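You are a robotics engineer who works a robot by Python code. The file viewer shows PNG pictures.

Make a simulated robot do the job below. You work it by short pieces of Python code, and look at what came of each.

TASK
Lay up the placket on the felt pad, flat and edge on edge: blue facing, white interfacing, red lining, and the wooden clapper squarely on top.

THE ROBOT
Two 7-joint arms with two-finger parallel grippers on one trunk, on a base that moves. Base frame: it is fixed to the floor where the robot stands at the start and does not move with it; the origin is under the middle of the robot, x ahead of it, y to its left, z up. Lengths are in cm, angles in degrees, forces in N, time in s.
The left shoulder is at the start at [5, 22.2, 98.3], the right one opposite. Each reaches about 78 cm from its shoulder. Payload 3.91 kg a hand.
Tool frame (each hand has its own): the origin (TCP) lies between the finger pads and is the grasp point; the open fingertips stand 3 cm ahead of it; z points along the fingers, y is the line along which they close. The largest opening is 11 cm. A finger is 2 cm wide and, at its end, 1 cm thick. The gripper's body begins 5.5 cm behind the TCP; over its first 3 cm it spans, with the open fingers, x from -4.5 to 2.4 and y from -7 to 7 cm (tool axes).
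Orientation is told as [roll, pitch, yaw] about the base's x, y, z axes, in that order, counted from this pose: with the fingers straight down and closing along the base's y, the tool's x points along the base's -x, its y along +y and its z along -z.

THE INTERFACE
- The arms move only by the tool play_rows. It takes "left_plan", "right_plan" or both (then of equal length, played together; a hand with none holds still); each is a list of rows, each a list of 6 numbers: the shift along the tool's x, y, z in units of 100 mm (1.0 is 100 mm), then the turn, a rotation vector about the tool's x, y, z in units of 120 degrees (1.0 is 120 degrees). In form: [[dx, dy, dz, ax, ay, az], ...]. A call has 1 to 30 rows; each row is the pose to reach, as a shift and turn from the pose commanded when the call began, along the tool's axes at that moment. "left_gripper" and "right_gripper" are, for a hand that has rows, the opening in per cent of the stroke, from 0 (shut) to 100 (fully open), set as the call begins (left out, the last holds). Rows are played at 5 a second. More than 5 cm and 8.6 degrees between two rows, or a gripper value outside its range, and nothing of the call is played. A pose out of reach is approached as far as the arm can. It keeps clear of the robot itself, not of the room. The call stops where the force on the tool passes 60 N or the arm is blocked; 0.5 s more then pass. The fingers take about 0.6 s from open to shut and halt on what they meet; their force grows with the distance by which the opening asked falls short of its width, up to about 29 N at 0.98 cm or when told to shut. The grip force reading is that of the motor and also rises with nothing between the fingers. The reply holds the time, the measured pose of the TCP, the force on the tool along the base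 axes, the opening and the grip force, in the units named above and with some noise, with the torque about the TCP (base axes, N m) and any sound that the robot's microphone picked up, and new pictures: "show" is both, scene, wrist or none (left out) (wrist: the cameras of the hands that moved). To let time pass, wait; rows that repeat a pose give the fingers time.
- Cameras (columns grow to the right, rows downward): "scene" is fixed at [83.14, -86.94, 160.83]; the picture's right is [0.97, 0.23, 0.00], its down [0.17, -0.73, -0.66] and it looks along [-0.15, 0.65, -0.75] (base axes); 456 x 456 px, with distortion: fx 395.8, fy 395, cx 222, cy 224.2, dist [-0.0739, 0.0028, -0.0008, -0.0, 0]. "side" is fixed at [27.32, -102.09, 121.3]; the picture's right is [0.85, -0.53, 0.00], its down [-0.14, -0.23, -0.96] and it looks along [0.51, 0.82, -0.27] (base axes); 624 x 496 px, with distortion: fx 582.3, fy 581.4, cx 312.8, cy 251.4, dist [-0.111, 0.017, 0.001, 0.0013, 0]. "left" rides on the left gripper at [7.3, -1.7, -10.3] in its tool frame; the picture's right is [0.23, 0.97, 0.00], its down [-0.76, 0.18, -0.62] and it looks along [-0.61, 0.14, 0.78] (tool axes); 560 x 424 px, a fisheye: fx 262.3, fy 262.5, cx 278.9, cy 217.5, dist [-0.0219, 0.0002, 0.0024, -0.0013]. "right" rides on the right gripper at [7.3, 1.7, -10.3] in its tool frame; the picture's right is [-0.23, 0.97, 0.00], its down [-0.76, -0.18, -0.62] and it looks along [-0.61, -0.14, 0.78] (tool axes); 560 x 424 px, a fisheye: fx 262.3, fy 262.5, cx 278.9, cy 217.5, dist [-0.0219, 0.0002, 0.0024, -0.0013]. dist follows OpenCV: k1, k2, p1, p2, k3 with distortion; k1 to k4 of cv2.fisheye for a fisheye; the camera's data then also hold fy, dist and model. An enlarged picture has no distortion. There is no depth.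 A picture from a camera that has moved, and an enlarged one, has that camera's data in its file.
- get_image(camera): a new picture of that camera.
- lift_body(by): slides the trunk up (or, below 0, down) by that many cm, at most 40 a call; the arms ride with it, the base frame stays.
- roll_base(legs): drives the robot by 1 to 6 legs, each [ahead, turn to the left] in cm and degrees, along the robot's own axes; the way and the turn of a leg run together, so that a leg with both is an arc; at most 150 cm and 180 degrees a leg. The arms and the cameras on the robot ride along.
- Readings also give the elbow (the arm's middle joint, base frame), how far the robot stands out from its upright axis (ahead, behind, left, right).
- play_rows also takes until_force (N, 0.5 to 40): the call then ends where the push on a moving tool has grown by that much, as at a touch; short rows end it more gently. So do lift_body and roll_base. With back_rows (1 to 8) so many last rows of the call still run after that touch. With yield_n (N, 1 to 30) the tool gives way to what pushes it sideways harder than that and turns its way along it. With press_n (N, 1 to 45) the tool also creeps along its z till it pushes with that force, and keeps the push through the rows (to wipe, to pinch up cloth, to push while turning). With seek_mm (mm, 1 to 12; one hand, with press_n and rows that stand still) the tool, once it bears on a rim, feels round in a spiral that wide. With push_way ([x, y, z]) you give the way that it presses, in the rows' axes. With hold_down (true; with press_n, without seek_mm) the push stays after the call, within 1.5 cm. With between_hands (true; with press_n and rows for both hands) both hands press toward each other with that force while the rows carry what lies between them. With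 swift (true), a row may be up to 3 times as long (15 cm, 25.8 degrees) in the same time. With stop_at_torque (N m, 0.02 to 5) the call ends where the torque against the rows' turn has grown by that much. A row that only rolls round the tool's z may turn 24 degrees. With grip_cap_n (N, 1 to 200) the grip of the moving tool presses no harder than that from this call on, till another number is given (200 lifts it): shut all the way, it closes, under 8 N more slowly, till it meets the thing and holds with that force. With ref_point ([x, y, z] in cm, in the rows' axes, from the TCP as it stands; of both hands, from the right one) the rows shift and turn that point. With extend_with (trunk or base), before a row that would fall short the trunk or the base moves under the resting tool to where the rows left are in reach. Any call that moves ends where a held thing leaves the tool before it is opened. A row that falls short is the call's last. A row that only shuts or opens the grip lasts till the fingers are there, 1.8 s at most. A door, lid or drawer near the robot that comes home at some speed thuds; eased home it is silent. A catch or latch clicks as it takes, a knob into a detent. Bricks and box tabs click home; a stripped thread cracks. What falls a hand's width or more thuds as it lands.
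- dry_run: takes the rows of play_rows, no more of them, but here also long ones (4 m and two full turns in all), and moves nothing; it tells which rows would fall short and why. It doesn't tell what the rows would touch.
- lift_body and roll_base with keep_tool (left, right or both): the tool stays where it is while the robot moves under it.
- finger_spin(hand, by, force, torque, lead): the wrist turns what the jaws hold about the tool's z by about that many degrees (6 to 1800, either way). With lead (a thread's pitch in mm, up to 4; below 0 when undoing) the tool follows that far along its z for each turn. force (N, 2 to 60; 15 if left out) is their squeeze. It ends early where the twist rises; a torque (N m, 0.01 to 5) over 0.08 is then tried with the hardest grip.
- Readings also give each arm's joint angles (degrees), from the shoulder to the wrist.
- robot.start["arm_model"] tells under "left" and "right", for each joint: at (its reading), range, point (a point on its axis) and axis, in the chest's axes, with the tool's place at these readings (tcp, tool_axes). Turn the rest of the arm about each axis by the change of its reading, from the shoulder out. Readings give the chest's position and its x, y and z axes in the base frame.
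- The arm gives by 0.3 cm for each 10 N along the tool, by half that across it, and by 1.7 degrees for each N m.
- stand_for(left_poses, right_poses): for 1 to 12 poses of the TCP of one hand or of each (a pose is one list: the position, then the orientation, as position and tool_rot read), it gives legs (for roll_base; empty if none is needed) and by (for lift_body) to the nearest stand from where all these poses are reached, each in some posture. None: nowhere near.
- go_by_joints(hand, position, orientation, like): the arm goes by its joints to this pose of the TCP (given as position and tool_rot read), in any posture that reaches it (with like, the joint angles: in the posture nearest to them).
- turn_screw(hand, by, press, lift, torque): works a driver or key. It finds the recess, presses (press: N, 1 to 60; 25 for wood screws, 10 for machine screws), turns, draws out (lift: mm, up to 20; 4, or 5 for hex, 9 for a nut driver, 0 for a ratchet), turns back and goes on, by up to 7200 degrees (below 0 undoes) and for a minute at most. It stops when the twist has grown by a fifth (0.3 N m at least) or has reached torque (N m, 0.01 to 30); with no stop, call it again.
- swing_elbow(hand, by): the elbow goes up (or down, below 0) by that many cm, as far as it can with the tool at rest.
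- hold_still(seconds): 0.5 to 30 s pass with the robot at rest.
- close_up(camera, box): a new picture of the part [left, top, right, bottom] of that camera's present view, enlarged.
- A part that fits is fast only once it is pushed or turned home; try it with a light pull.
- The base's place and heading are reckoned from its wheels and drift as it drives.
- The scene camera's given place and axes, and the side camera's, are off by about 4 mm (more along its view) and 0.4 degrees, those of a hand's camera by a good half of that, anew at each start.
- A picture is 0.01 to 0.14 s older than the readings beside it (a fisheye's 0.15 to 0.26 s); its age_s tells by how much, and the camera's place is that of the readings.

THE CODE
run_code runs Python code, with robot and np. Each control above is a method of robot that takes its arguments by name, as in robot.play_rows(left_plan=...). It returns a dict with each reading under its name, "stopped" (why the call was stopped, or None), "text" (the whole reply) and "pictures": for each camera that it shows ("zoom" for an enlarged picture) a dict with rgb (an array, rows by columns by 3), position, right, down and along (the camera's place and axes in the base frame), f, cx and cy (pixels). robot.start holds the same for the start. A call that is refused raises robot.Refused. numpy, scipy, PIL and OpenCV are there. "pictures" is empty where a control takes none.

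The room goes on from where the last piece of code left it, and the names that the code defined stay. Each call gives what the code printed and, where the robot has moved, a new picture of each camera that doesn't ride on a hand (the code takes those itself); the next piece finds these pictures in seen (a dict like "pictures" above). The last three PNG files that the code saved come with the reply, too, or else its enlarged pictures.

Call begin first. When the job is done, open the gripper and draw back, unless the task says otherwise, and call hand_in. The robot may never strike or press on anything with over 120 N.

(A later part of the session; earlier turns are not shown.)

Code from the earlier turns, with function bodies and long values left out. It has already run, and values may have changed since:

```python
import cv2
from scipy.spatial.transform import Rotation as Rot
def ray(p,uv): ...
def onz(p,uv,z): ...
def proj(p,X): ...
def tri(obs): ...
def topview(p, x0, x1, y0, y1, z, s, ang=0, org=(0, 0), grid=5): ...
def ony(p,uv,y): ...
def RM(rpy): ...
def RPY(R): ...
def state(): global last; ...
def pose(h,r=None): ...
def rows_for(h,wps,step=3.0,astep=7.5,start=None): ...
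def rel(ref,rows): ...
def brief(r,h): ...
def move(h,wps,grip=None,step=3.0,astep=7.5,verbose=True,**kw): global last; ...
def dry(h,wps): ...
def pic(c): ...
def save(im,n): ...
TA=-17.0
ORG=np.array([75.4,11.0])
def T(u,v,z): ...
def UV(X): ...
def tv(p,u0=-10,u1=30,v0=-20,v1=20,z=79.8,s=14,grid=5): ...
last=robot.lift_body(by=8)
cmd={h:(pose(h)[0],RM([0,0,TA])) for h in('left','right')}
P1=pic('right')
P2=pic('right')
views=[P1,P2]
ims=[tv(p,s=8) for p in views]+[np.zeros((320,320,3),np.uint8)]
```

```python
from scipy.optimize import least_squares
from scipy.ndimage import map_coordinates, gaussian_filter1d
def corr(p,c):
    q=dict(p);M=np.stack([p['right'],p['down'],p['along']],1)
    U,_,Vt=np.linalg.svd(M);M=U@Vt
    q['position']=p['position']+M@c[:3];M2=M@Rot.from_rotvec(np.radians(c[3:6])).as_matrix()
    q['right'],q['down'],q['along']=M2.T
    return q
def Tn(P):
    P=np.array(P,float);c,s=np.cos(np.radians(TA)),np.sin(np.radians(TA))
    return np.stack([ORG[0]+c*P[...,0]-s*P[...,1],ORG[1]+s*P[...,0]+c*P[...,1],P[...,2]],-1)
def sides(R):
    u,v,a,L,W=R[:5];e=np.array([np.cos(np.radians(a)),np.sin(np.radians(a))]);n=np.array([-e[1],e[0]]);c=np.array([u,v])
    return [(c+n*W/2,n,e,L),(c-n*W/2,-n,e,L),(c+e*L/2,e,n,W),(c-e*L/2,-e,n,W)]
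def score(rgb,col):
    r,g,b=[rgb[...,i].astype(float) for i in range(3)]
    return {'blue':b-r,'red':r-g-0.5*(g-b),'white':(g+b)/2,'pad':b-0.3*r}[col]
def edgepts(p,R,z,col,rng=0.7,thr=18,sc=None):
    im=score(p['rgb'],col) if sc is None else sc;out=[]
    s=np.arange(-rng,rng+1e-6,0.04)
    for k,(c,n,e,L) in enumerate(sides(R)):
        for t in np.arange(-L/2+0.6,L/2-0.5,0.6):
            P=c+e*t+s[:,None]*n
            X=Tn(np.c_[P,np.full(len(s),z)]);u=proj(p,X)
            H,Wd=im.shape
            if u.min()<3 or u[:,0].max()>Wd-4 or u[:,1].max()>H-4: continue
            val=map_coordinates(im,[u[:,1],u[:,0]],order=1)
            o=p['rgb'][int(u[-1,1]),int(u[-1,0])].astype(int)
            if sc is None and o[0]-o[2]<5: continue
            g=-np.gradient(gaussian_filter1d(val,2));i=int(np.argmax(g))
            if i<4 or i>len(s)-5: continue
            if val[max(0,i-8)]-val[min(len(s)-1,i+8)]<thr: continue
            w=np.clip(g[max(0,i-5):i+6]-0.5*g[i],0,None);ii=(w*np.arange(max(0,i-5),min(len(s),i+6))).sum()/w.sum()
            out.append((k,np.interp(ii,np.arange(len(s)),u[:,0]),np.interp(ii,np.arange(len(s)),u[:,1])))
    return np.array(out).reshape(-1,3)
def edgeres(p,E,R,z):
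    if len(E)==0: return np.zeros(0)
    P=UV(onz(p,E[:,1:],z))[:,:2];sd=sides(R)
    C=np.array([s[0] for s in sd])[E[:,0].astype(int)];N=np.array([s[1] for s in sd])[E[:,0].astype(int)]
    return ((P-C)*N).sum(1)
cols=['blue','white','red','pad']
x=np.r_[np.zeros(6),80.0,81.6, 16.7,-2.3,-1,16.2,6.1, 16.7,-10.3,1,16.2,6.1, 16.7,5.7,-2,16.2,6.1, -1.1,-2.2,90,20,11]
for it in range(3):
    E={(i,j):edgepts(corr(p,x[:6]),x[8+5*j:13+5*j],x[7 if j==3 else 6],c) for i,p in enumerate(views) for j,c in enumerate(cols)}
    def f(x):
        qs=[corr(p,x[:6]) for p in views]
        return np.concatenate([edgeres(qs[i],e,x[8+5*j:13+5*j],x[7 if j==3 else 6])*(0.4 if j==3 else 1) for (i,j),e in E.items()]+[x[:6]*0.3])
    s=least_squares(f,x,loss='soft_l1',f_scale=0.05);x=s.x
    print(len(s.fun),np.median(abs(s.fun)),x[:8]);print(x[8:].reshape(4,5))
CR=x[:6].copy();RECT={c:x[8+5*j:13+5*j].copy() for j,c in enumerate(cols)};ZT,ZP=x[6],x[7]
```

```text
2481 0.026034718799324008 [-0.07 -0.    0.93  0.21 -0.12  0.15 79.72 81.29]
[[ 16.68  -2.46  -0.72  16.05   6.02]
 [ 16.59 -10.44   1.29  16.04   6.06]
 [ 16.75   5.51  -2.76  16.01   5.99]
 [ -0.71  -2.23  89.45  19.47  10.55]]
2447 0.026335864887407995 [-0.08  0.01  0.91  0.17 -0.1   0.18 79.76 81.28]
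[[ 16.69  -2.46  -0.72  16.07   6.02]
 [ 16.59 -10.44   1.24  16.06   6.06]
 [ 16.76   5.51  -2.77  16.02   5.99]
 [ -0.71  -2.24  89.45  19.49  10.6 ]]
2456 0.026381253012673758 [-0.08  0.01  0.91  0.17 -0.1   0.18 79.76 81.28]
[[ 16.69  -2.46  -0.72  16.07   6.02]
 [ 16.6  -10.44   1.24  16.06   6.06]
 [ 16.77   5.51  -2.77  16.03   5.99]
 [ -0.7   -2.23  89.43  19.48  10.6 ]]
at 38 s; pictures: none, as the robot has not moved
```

```python
def strip_pt(R,s):
    e=np.array([np.cos(np.radians(R[2])),np.sin(np.radians(R[2]))]);return R[:2]+e*s
R=RECT['blue'];g=strip_pt(R,-4.0);print(g)
yw=TA-90+R[2]
move('right',[(T(g[0],g[1],92),[0,0,yw]),(T(g[0],g[1],84.5),None)],grip=36.5)
state();brief(last,'right')
Pa=pic('right')
move('right',[(T(g[0],g[1],82.0),None)],step=0.25,until_force=2.5)
state();print(last['right_position'],last['right_mean force'],UV(last['right_position']))
Pb=pic('right')
save(np.hstack([Pa['rgb'],Pb['rgb']]),'w.png')
```

```text
[12.69 -2.41]
right t 39.9 pos [86.95, 5.06, 84.59] rot [0.0, 0.1, -107.7] F [0.6, -0.8, 0.4] w 4.05 gf 0.1 stop None
right t 40.4 pos [86.96, 5.04, 84.63] rot [0.0, 0.2, -107.7] F [0.9, -0.2, 1.0] w 4.05 gf 0.1 stop None
time_s: 42.4
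left_position: [85.34, 36.17, 107.95]
left_tool_rot: [0.1, -0.1, -17.1]
left_ft_force: [0.6, 0.2, -0.6]
left_ft_torque: [-0.01, -0.03, 0.01]
left_grip_width: 11.0
left_finger_force: 0.1
left_joint angles: [136.2, 62.9, -103.2, 111.4, -59.9, 108.3, -128.9]
left_elbow: [73.53, 60.62, 116.81]
right_position: [86.9, 5.01, 83.19]
right_tool_rot: [0.0, 0.2, -107.7]
right_ft_force: [0.1, 0.8, 0.4]
right_ft_torque: [-0.04, 0.04, 0.02]
right_grip_width: 4.05
right_finger_force: 0.0
right_joint angles: [109.2, 8.1, -123.5, 87.4, -66.9, 62.0, -21.8]
right_elbow: [69.3, -14.02, 114.94]
right joints allow a turn about the tool's z of: [210.0, -150.0]
trunk travel left (down, up): [-30.4, 17.9]
robot x, y, heading: [44.23, 19.68, -17.4]
stands out: [50.5, 29.3, 54.5, 31.4]
chest position: [44.45, 19.75, 106.15]
chest axes: [[0.9554, -0.2953, 0.0], [0.2953, 0.9554, 0.0], [0.0, 0.0, 1.0]]
stopped in row 7 (right hand): the force on the tool changed by as much as was asked; the commanded pose now lies on the row's line, as far along as the tool got
right t 42.4 pos [86.9, 5.01, 83.19] rot [0.0, 0.2, -107.7] F [0.1, 0.8, 0.4] w 4.05 gf 0.0 stop stopped in row 7 (right hand): the force on the tool changed by as much as was asked; the commanded pose now lies on the row's line, as far along as the tool got
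[86.9, 5.0, 83.19] [-0.06, 0.3, 0.96] [12.75 -2.38 83.19]
at 43 s; pictures: scene, side, w.png
```

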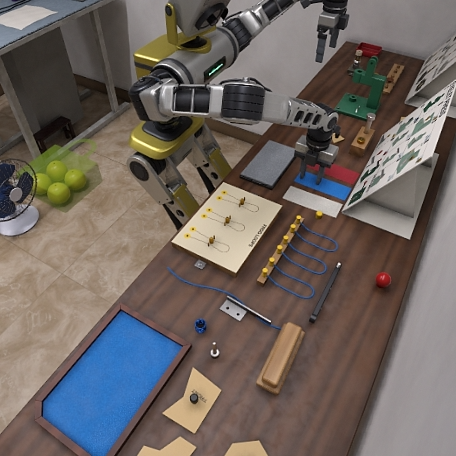

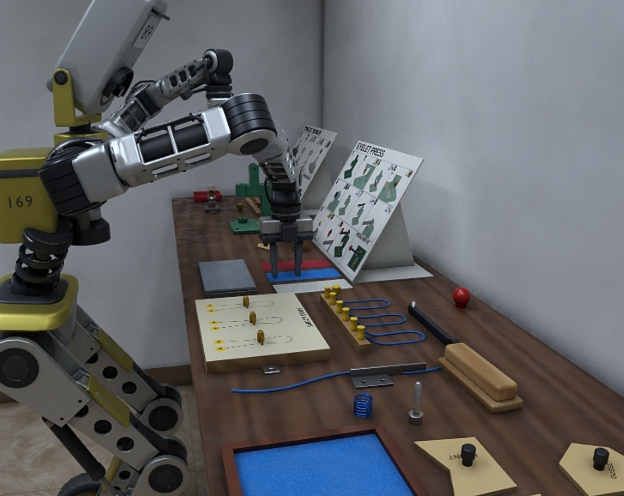

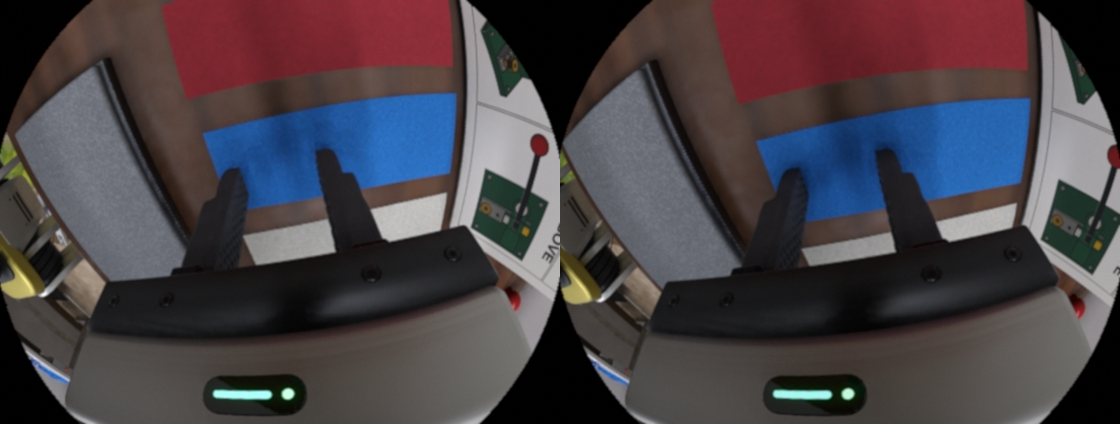

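```python
def still(h,n=3,grip=None,**kw):
    global last
    a={h+'_plan':[[0]*6]*n}
    if grip is not None:a[h+'_gripper']=grip
    last=robot.play_rows(**a,**kw)
    if 'press_n' in kw: cmd[h]=(np.r_[cmd[h][0][:2],pose(h)[0][2]],cmd[h][1])
    brief(last,h);print('   mean',last.get(h+'_mean force'),'tq',last[h+'_ft_torque']);return last
still('right',5,press_n=6)
still('right',8,grip=0,press_n=6)
print(last['text'].split('\n')[-2:])
Pa=pic('right')
zs=robot.close_up(camera='side',box=[245,225,365,315])['pictures']['zoom']
save(Pa['rgb'],'w.png');save(zs['rgb'],'s.png')
```

```text
right t 44.0 pos [86.8, 5.0, 83.21] rot [0.0, 0.2, -107.7] F [-1.1, 0.2, 6.3] w 4.05 gf 0.1 stop None
   mean [-0.51, -0.23, 5.17] tq [-0.01, 0.04, 0.01]
right t 50.6 pos [86.81, 5.04, 83.21] rot [0.4, 0.4, -108.0] F [0.6, -0.1, 5.7] w 0.27 gf 10.0 stop None
   mean [0.6, 0.31, 5.99] tq [0.0, 0.0, 0.0]
['chest position: [44.43, 19.76, 106.16]', 'chest axes: [[0.9554, -0.2953, 0.0004], [0.2953, 0.9554, 0.0], [-0.0003, 0.0002, 1.0]]']
at 51 s; pictures: scene, side, w.png, s.png
```

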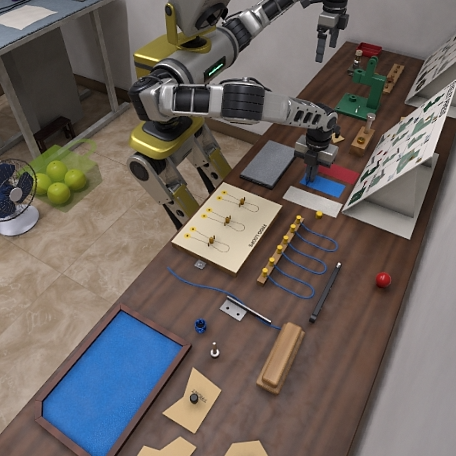

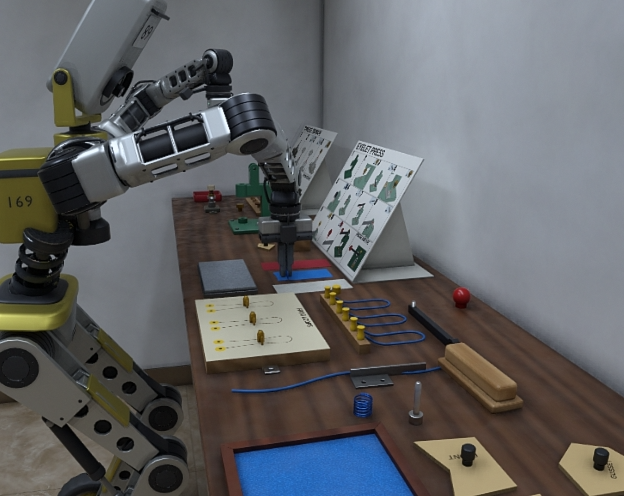

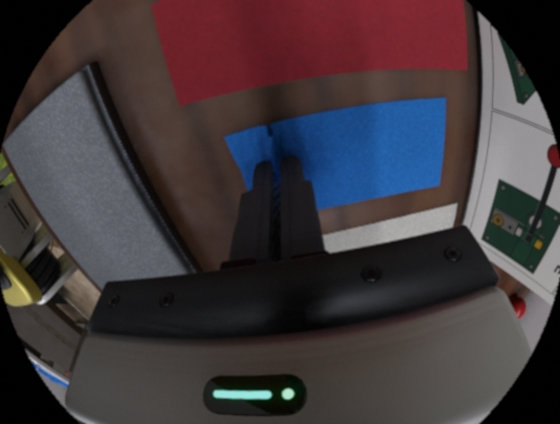

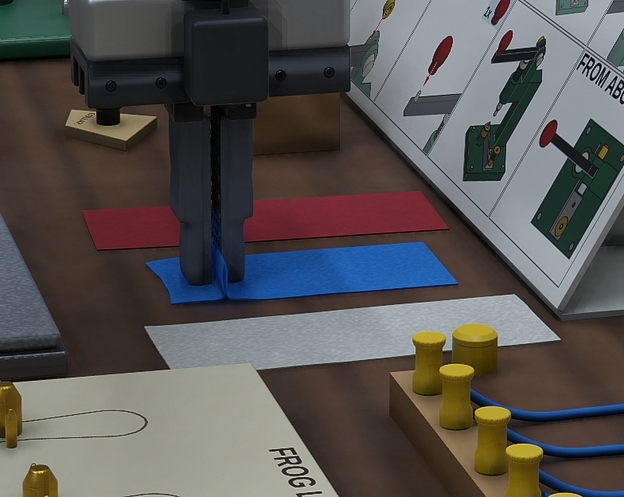

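```python
ZT=80.1
CR2=CR.copy()
Pg=Pa;print(UV(last['right_position']))
tvw=tv(corr(Pg,CR),5,28,-10,6,79.76,30,grid=1)
zs=[]
p0=cmd['right'][0].copy()
for dz in (3,7):
    move('right',[(p0+[0,0,dz],None)],step=0.7);state()
    zs.append(robot.close_up(camera='side',box=[245,215,365,305])['pictures']['zoom']['rgb'])
save(tvw,'t.png');save(np.hstack(zs),'s.png');save(pic('right')['rgb'],'w.png')
```

```text
[12.65 -2.36 83.21]
right t 52.1 pos [86.79, 4.99, 85.79] rot [0.2, 0.3, -107.8] F [0.3, -0.6, -0.7] w 0.27 gf 9.6 stop None
right t 54.2 pos [86.76, 5.08, 89.84] rot [0.1, 0.4, -107.9] F [0.5, 0.4, -0.4] w 0.27 gf 10.2 stop None
at 55 s; pictures: scene, side, t.png, s.png, w.png
```

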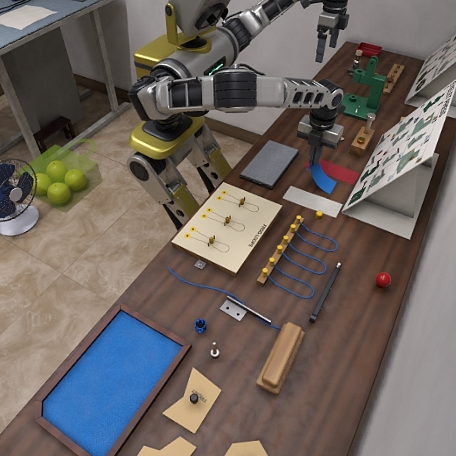

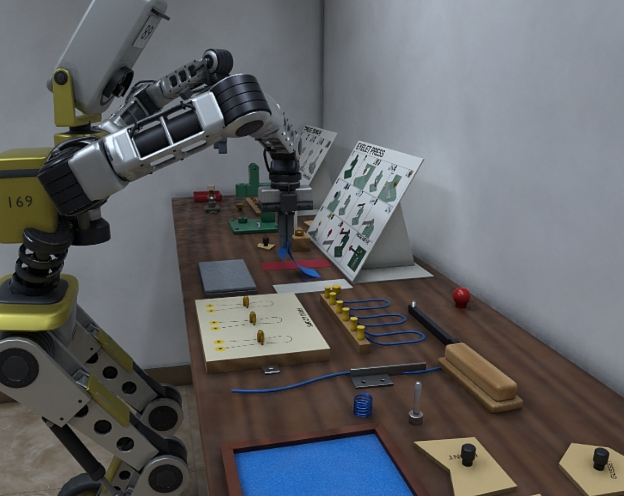

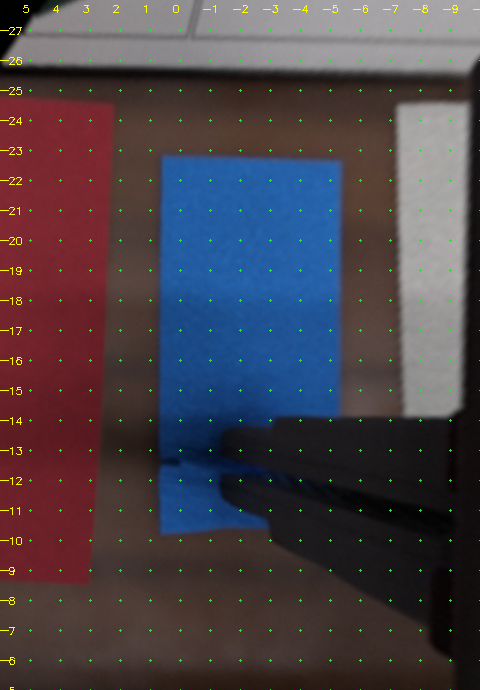

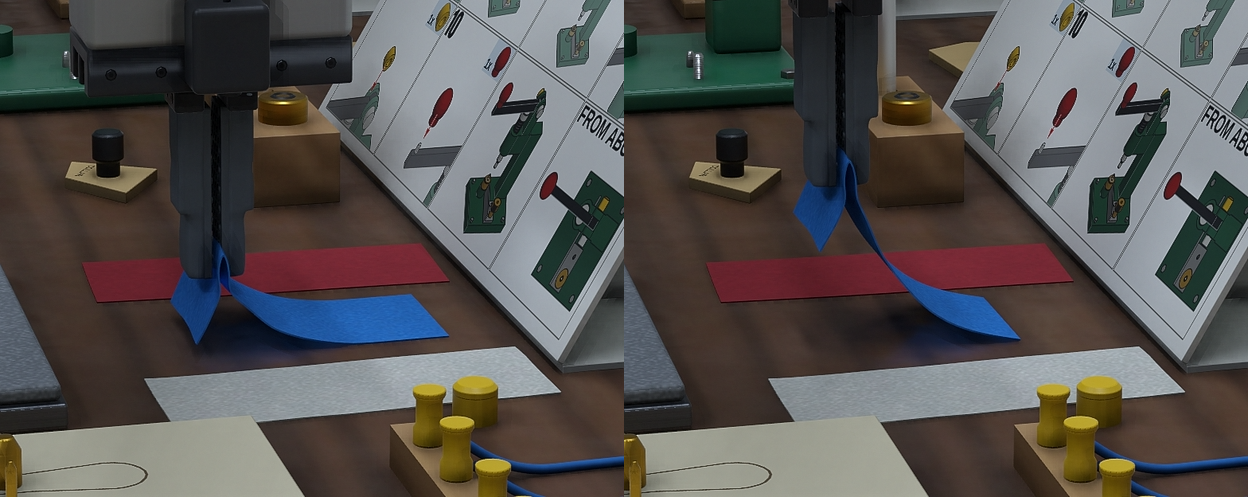

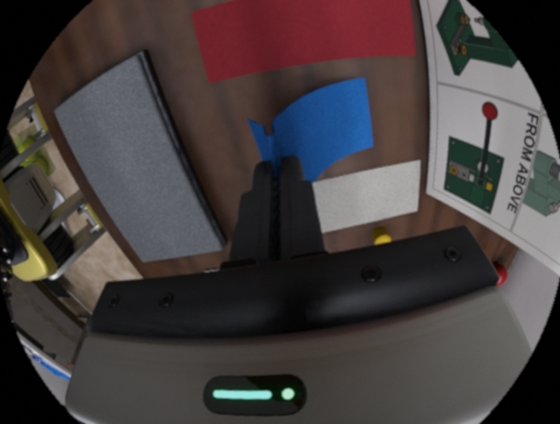

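```python
Pw=corr(pic('right'),CR);print('far end',UV(onz(Pw,[(365,78),(373,146)],79.76)))
move('right',[(p0+[0,0,14.5],None)],step=1.0)
PADR=RECT['pad'].copy();ZPT=84.7
def padpt(s,lat=0): 
    e=np.array([np.cos(np.radians(PADR[2])),np.sin(np.radians(PADR[2]))]);n=np.array([e[1],-e[0]])
    return PADR[:2]+e*s+n*lat
ywp=TA+PADR[2]-90
q=padpt(7.0)
move('right',[(T(q[0],q[1],97.7),[0,0,ywp])],step=1.2,astep=5)
robot.hold_still(seconds=1.0);state()
def sz(box=(170,200,310,305)): return robot.close_up(camera='side',box=list(box))['pictures']['zoom']
def cz(box=(225,110,325,210)): return robot.close_up(camera='scene',box=list(box))['pictures']['zoom']
def sheet(ims,n='s.png',H=424):
    save(np.hstack([cv2.resize(i,(int(i.shape[1]*H/i.shape[0]),H),interpolation=cv2.INTER_AREA) for i in ims]),n)
Pw=pic('right');Zc=cz();Zs=sz()
sheet([Pw['rgb'],Zc['rgb'],Zs['rgb']])
```

```text
far end [[19.97  0.54 79.76]
 [19.96 -5.32 79.76]]
right t 56.6 pos [86.88, 4.92, 97.35] rot [0.1, 0.2, -107.9] F [-0.1, -0.4, -0.2] w 0.27 gf 9.7 stop None
right t 60.8 pos [76.11, 15.96, 97.32] rot [0.1, 0.1, -17.6] F [0.8, -0.2, -0.1] w 0.27 gf 10.1 stop None
at 62 s; pictures: scene, side, s.png
```

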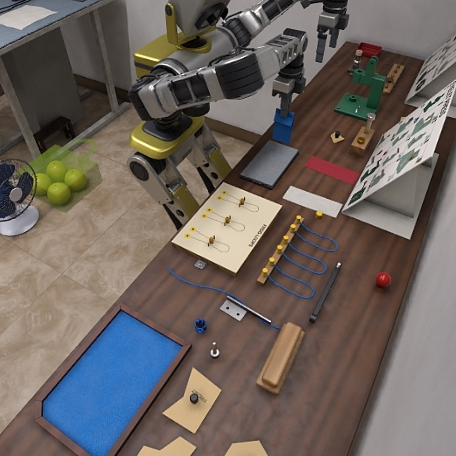

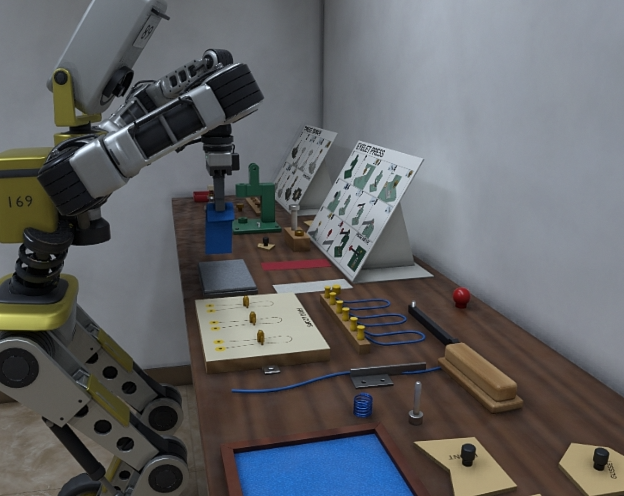

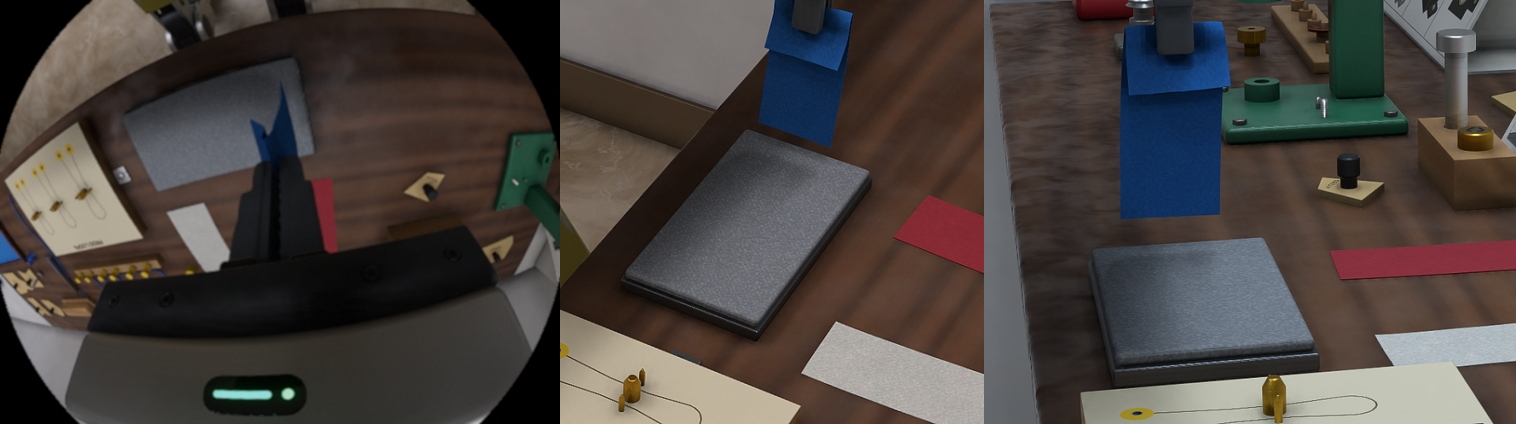

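```python
def sync(h):
    state();cmd[h]=(pose(h)[0],cmd[h][1])
sync('right')
def lay(path,lat=0,z0=None,yaw=None,step=0.6,**kw):
    z0=ZPT if z0 is None else z0
    w=[]
    for h,s in path:
        q=padpt(s,lat);w.append((T(q[0],q[1],z0+h),None if yaw is None else [0,0,yaw]))
    move('right',w,step=step,**kw);state()
def look(n='s.png',sb=(180,235,280,310),cb=(230,125,310,205)):
    global Pw,Zc,Zs
    Pw=pic('right');Zc=cz(cb);Zs=sz(sb);sheet([Pw['rgb'],Zc['rgb'],Zs['rgb']],n)
lay([(10.6,7.0),(9.8,5.8),(9,4.4),(8,2.9),(6.6,1.2)])
look('s1.png')
lay([(4.5,-0.4),(2.6,-1.4)])
look('s2.png')
```

```text
right t 66.9 pos [74.15, 10.17, 91.21] rot [0.2, 0.1, -17.7] F [-0.5, -0.6, 0.1] w 0.27 gf 9.7 stop None
right t 69.6 pos [73.63, 7.66, 87.3] rot [0.1, 0.2, -17.7] F [0.7, -0.7, -0.2] w 0.27 gf 10.1 stop None
at 70 s; pictures: scene, side, s1.png, s2.png
```

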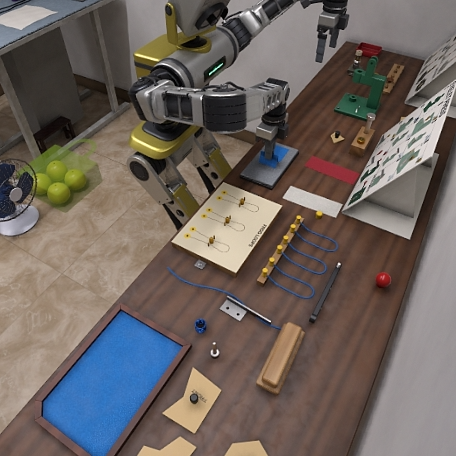

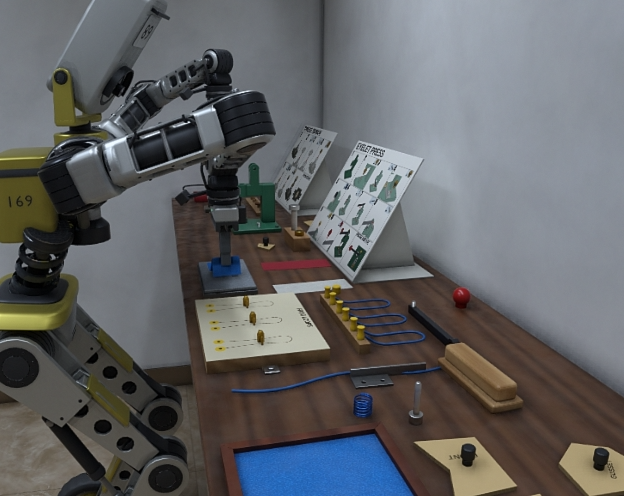

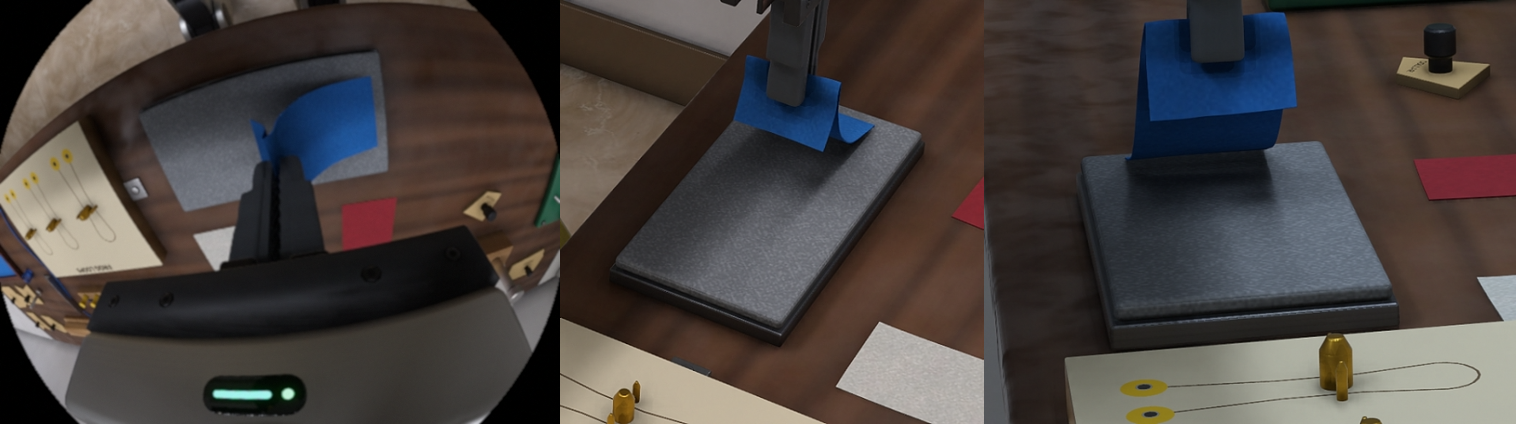

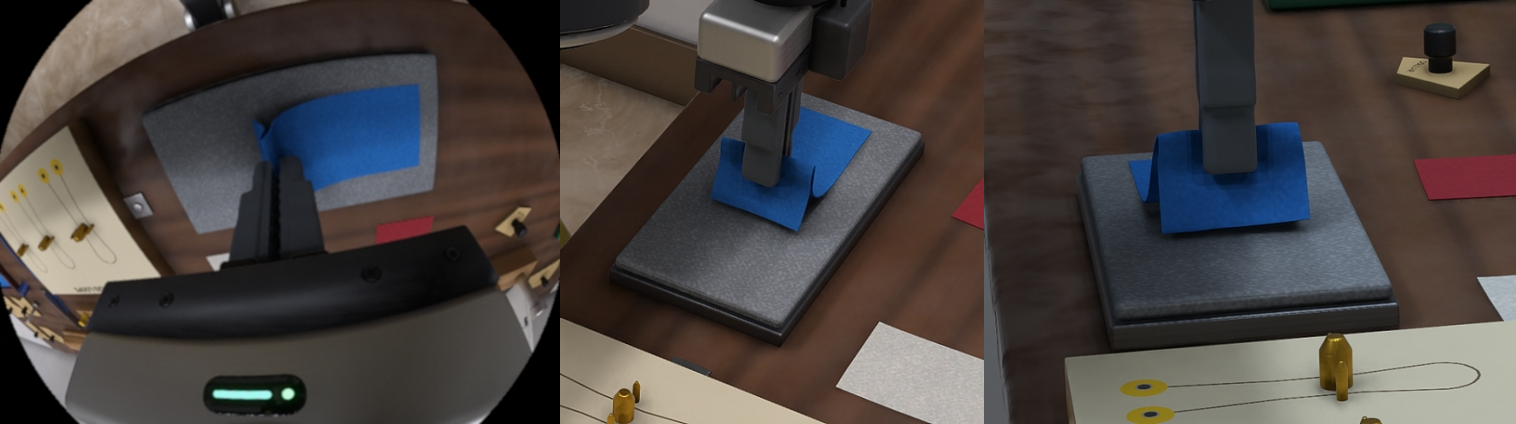

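```python
ZPC=81.33
def tvp(p,z=None,s=28): return cv2.rotate(tv(corr(p,CR),-7.5,6,-14,9.5,z or ZPC,s,grid=1),cv2.ROTATE_180) if False else tv(corr(p,CR),-7.5,6,-14,9.5,z or ZPC,s,grid=1)
t1=tvp(Pw)
lay([(1.9,-1.3),(1.3,-1.0)],step=0.3)
look('s1.png')
lay([(0.5,-1.0)],step=0.3)
look('s2.png')
save(np.hstack([t1,tvp(Pw)]),'t.png')
```

```text
right t 71.5 pos [73.95, 8.02, 86.03] rot [0.1, 0.1, -17.7] F [0.9, 0.2, 0.6] w 0.27 gf 10.3 stop None
right t 72.9 pos [73.64, 8.0, 85.23] rot [0.1, 0.1, -17.7] F [0.0, 0.8, 0.4] w 0.27 gf 10.5 stop None
at 73 s; pictures: scene, side, s1.png, s2.png, t.png
```

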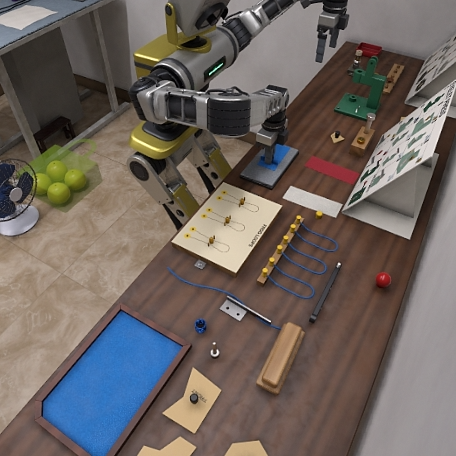

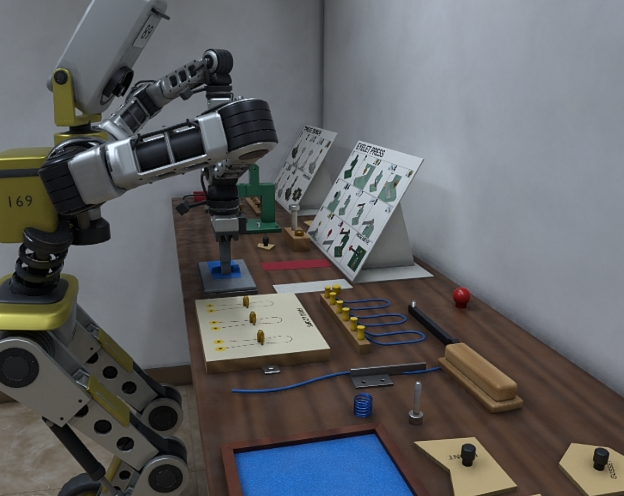

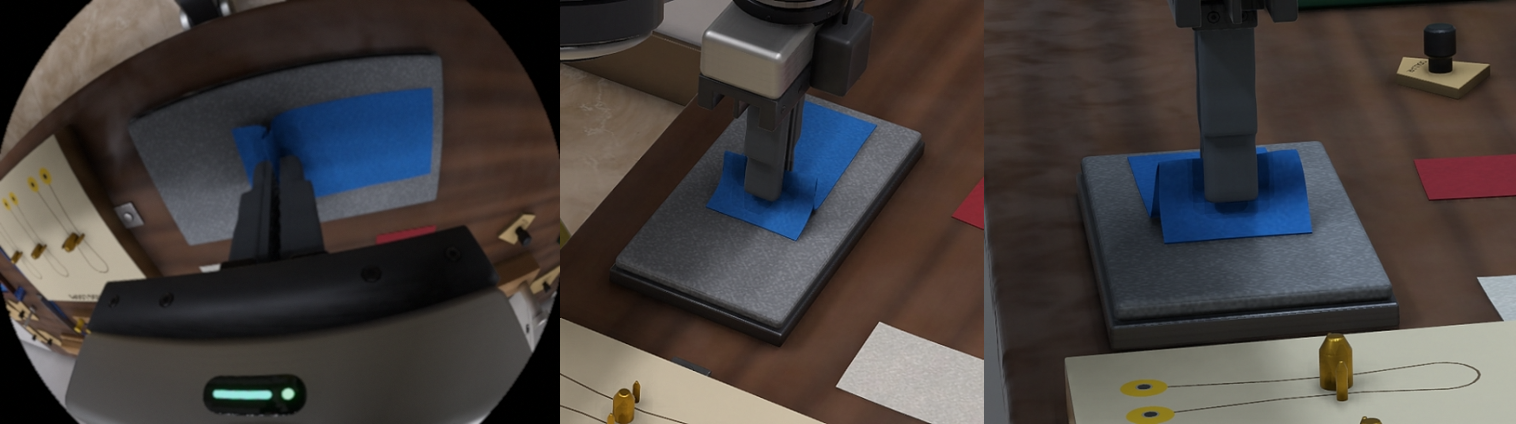

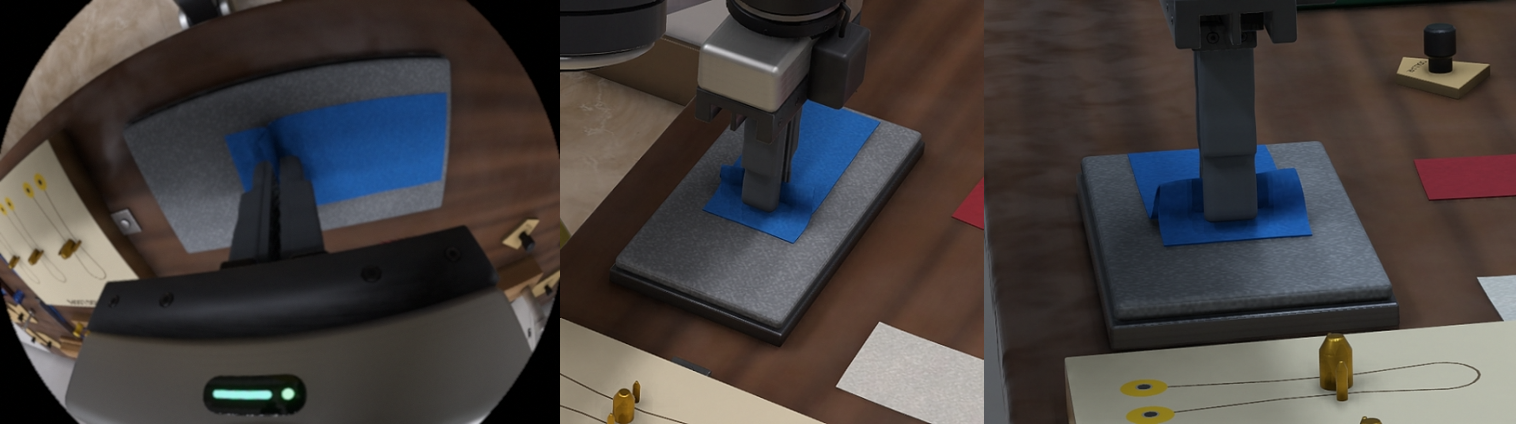

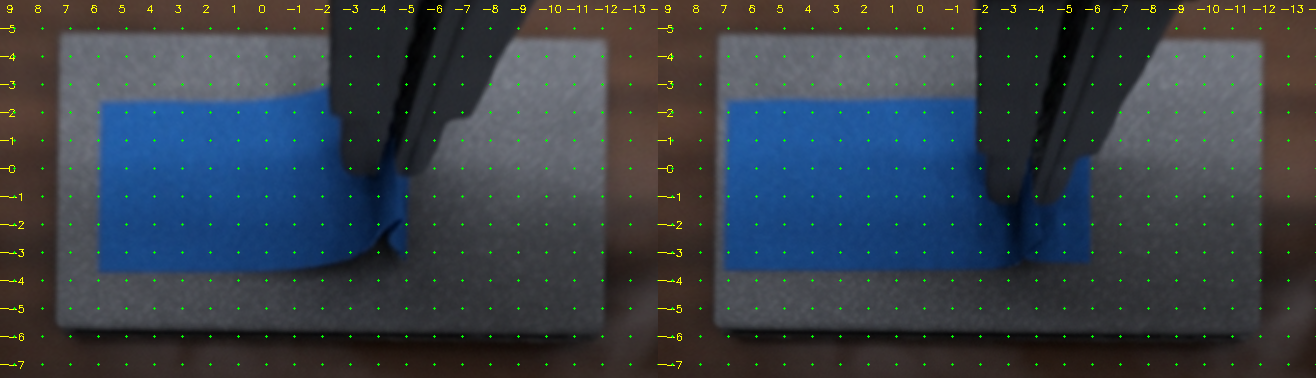

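```python
lay([(0.4,-2.2)],step=0.3)
Pw=pic('right');t1=tvp(Pw)
def release(s0,h,lat=0,ws=(0.8,1.4,2.0),w0=0.27):
    for w in ws:
        q=padpt(s0-(w-w0)/2,lat)
        move('right',[(T(q[0],q[1],ZPT+h),None)],grip=w/11*100,step=0.2,verbose=False)
    state();brief(last,'right')
release(-2.2,0.4)
look('s1.png');t2=tvp(Pw)
release(-2.2,0.4,ws=(2.6,3.3,4.0))
look('s2.png')
save(np.hstack([t1,t2,tvp(Pw)]),'t.png')
```

```text
right t 74.7 pos [73.45, 6.79, 85.0] rot [0.1, 0.1, -17.8] F [0.5, -0.1, 0.0] w 0.27 gf 9.9 stop None
right t 77.7 pos [72.99, 6.06, 85.09] rot [0.1, 0.0, -17.8] F [-0.7, 1.1, -0.6] w 2.02 gf 0.0 stop None
right t 80.2 pos [72.92, 5.19, 85.06] rot [0.1, 0.0, -17.8] F [0.8, -0.6, 0.3] w 4.06 gf 0.0 stop None
at 80 s; pictures: scene, side, s1.png, s2.png, t.png
```

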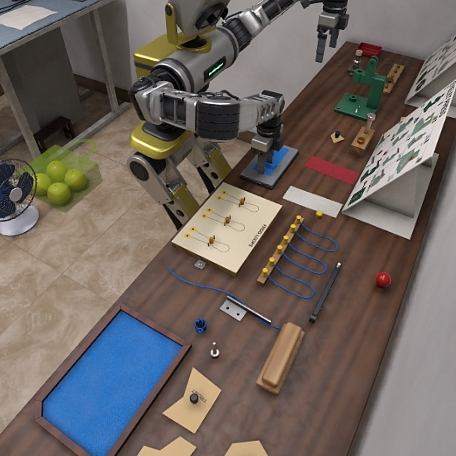

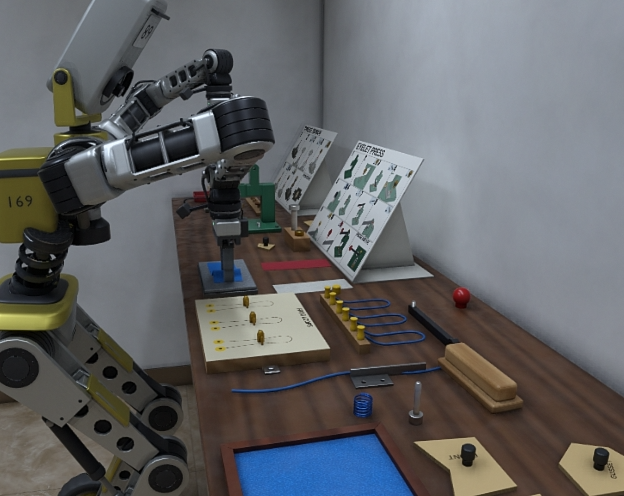

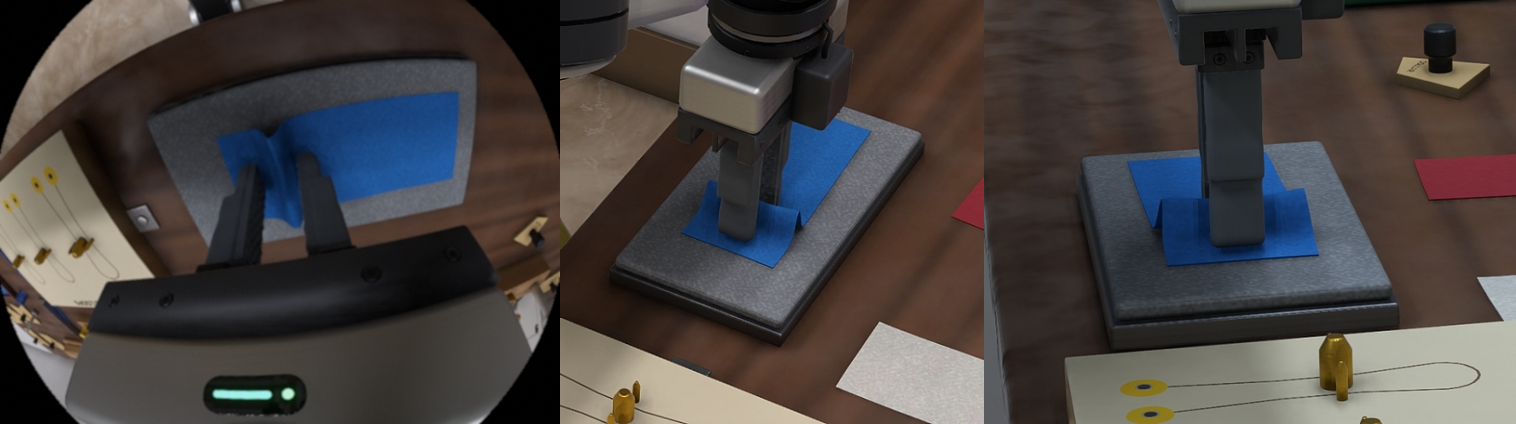

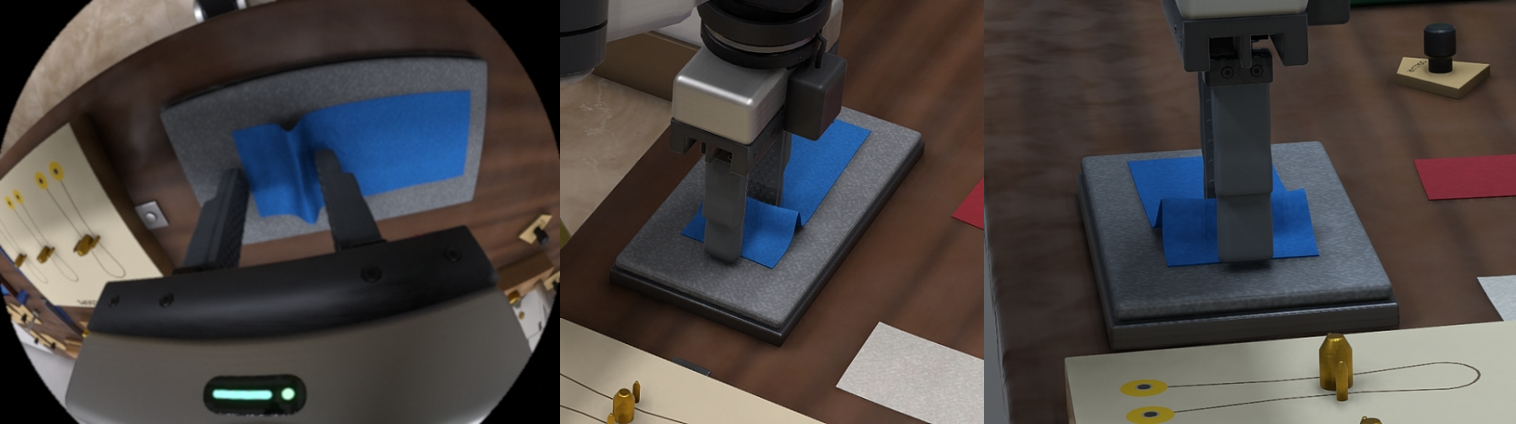

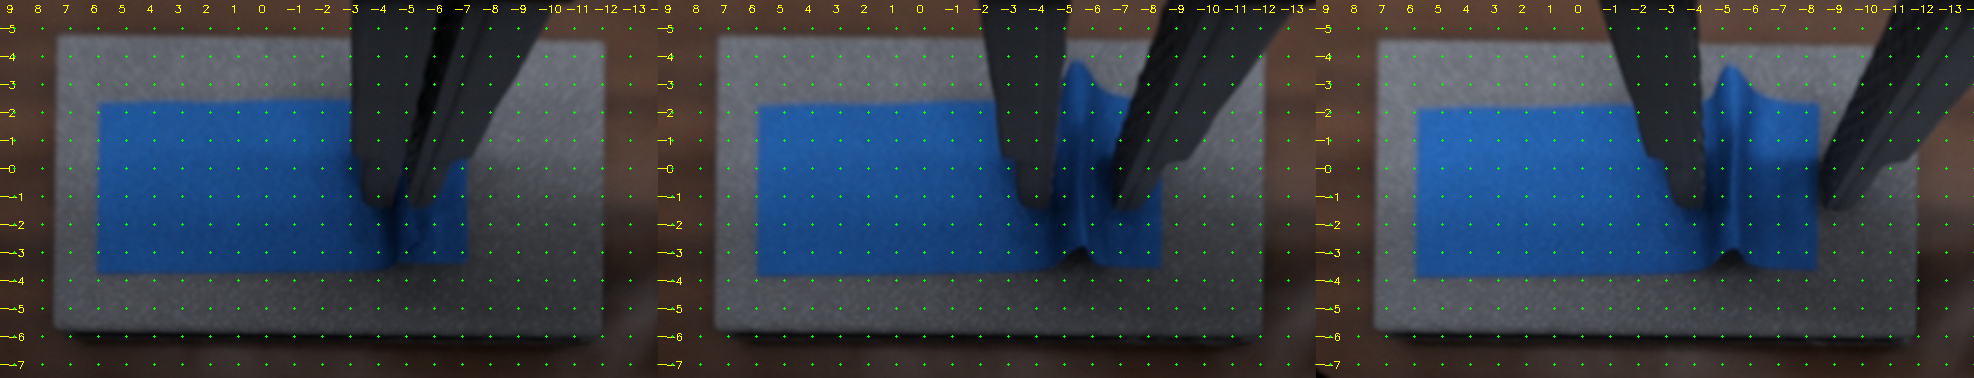

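```python
sc=-5.45+2.23
q=padpt(sc,0.1)
move('right',[(cmd['right'][0]+[0,0,0.3],None)],step=0.3,verbose=False)
move('right',[(T(q[0],q[1],ZPT+0.6),None)],grip=2.6/11*100,step=0.3)
move('right',[(T(q[0],q[1],ZPT+0.15),None)],step=0.2)
still('right',6,press_n=3)
look('s1.png');t1=tvp(Pw)
def spread(ws,w0,press=3,sgn=-1):
    global last
    for w in ws:
        d=sgn*(w-w0)/2;w0=w
        last=robot.play_rows(right_plan=[[0,d/10,0,0,0,0]],right_gripper=w/11*100,press_n=press)
        brief(last,'right')
    cmd['right']=(pose('right')[0],cmd['right'][1])
spread([3.1,3.6,4.1,4.5],2.6)
look('s2.png')
save(np.hstack([t1,tvp(Pw)]),'t.png')
```

```text
right t 81.6 pos [73.23, 5.85, 85.33] rot [0.1, 0.0, -17.7] F [1.2, 0.0, -0.9] w 2.63 gf 0.0 stop None
right t 82.4 pos [73.09, 5.83, 85.03] rot [0.2, -0.1, -17.8] F [-1.4, 0.5, 4.4] w 2.63 gf 0.1 stop None
right t 83.8 pos [73.09, 5.83, 85.04] rot [0.1, -0.1, -17.7] F [-0.9, -0.4, 2.8] w 2.63 gf 0.0 stop None
   mean [-0.62, -0.33, 3.25] tq [-0.03, 0.01, 0.01]
right t 84.6 pos [73.02, 5.68, 84.93] rot [0.2, -0.1, -17.7] F [1.4, 0.5, 3.3] w 3.1 gf 0.0 stop None
right t 85.5 pos [72.96, 5.26, 84.93] rot [0.2, -0.1, -17.7] F [1.0, 1.1, 2.7] w 3.61 gf 0.1 stop None
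right t 86.2 pos [72.93, 5.15, 84.97] rot [0.3, -0.2, -17.7] F [0.8, 1.3, 2.8] w 4.09 gf 0.1 stop None
right t 86.9 pos [72.8, 5.07, 84.91] rot [0.3, -0.1, -17.7] F [0.3, 0.8, 3.1] w 4.44 gf 0.1 stop None
at 87 s; pictures: scene, side, s1.png, s2.png, t.png
```

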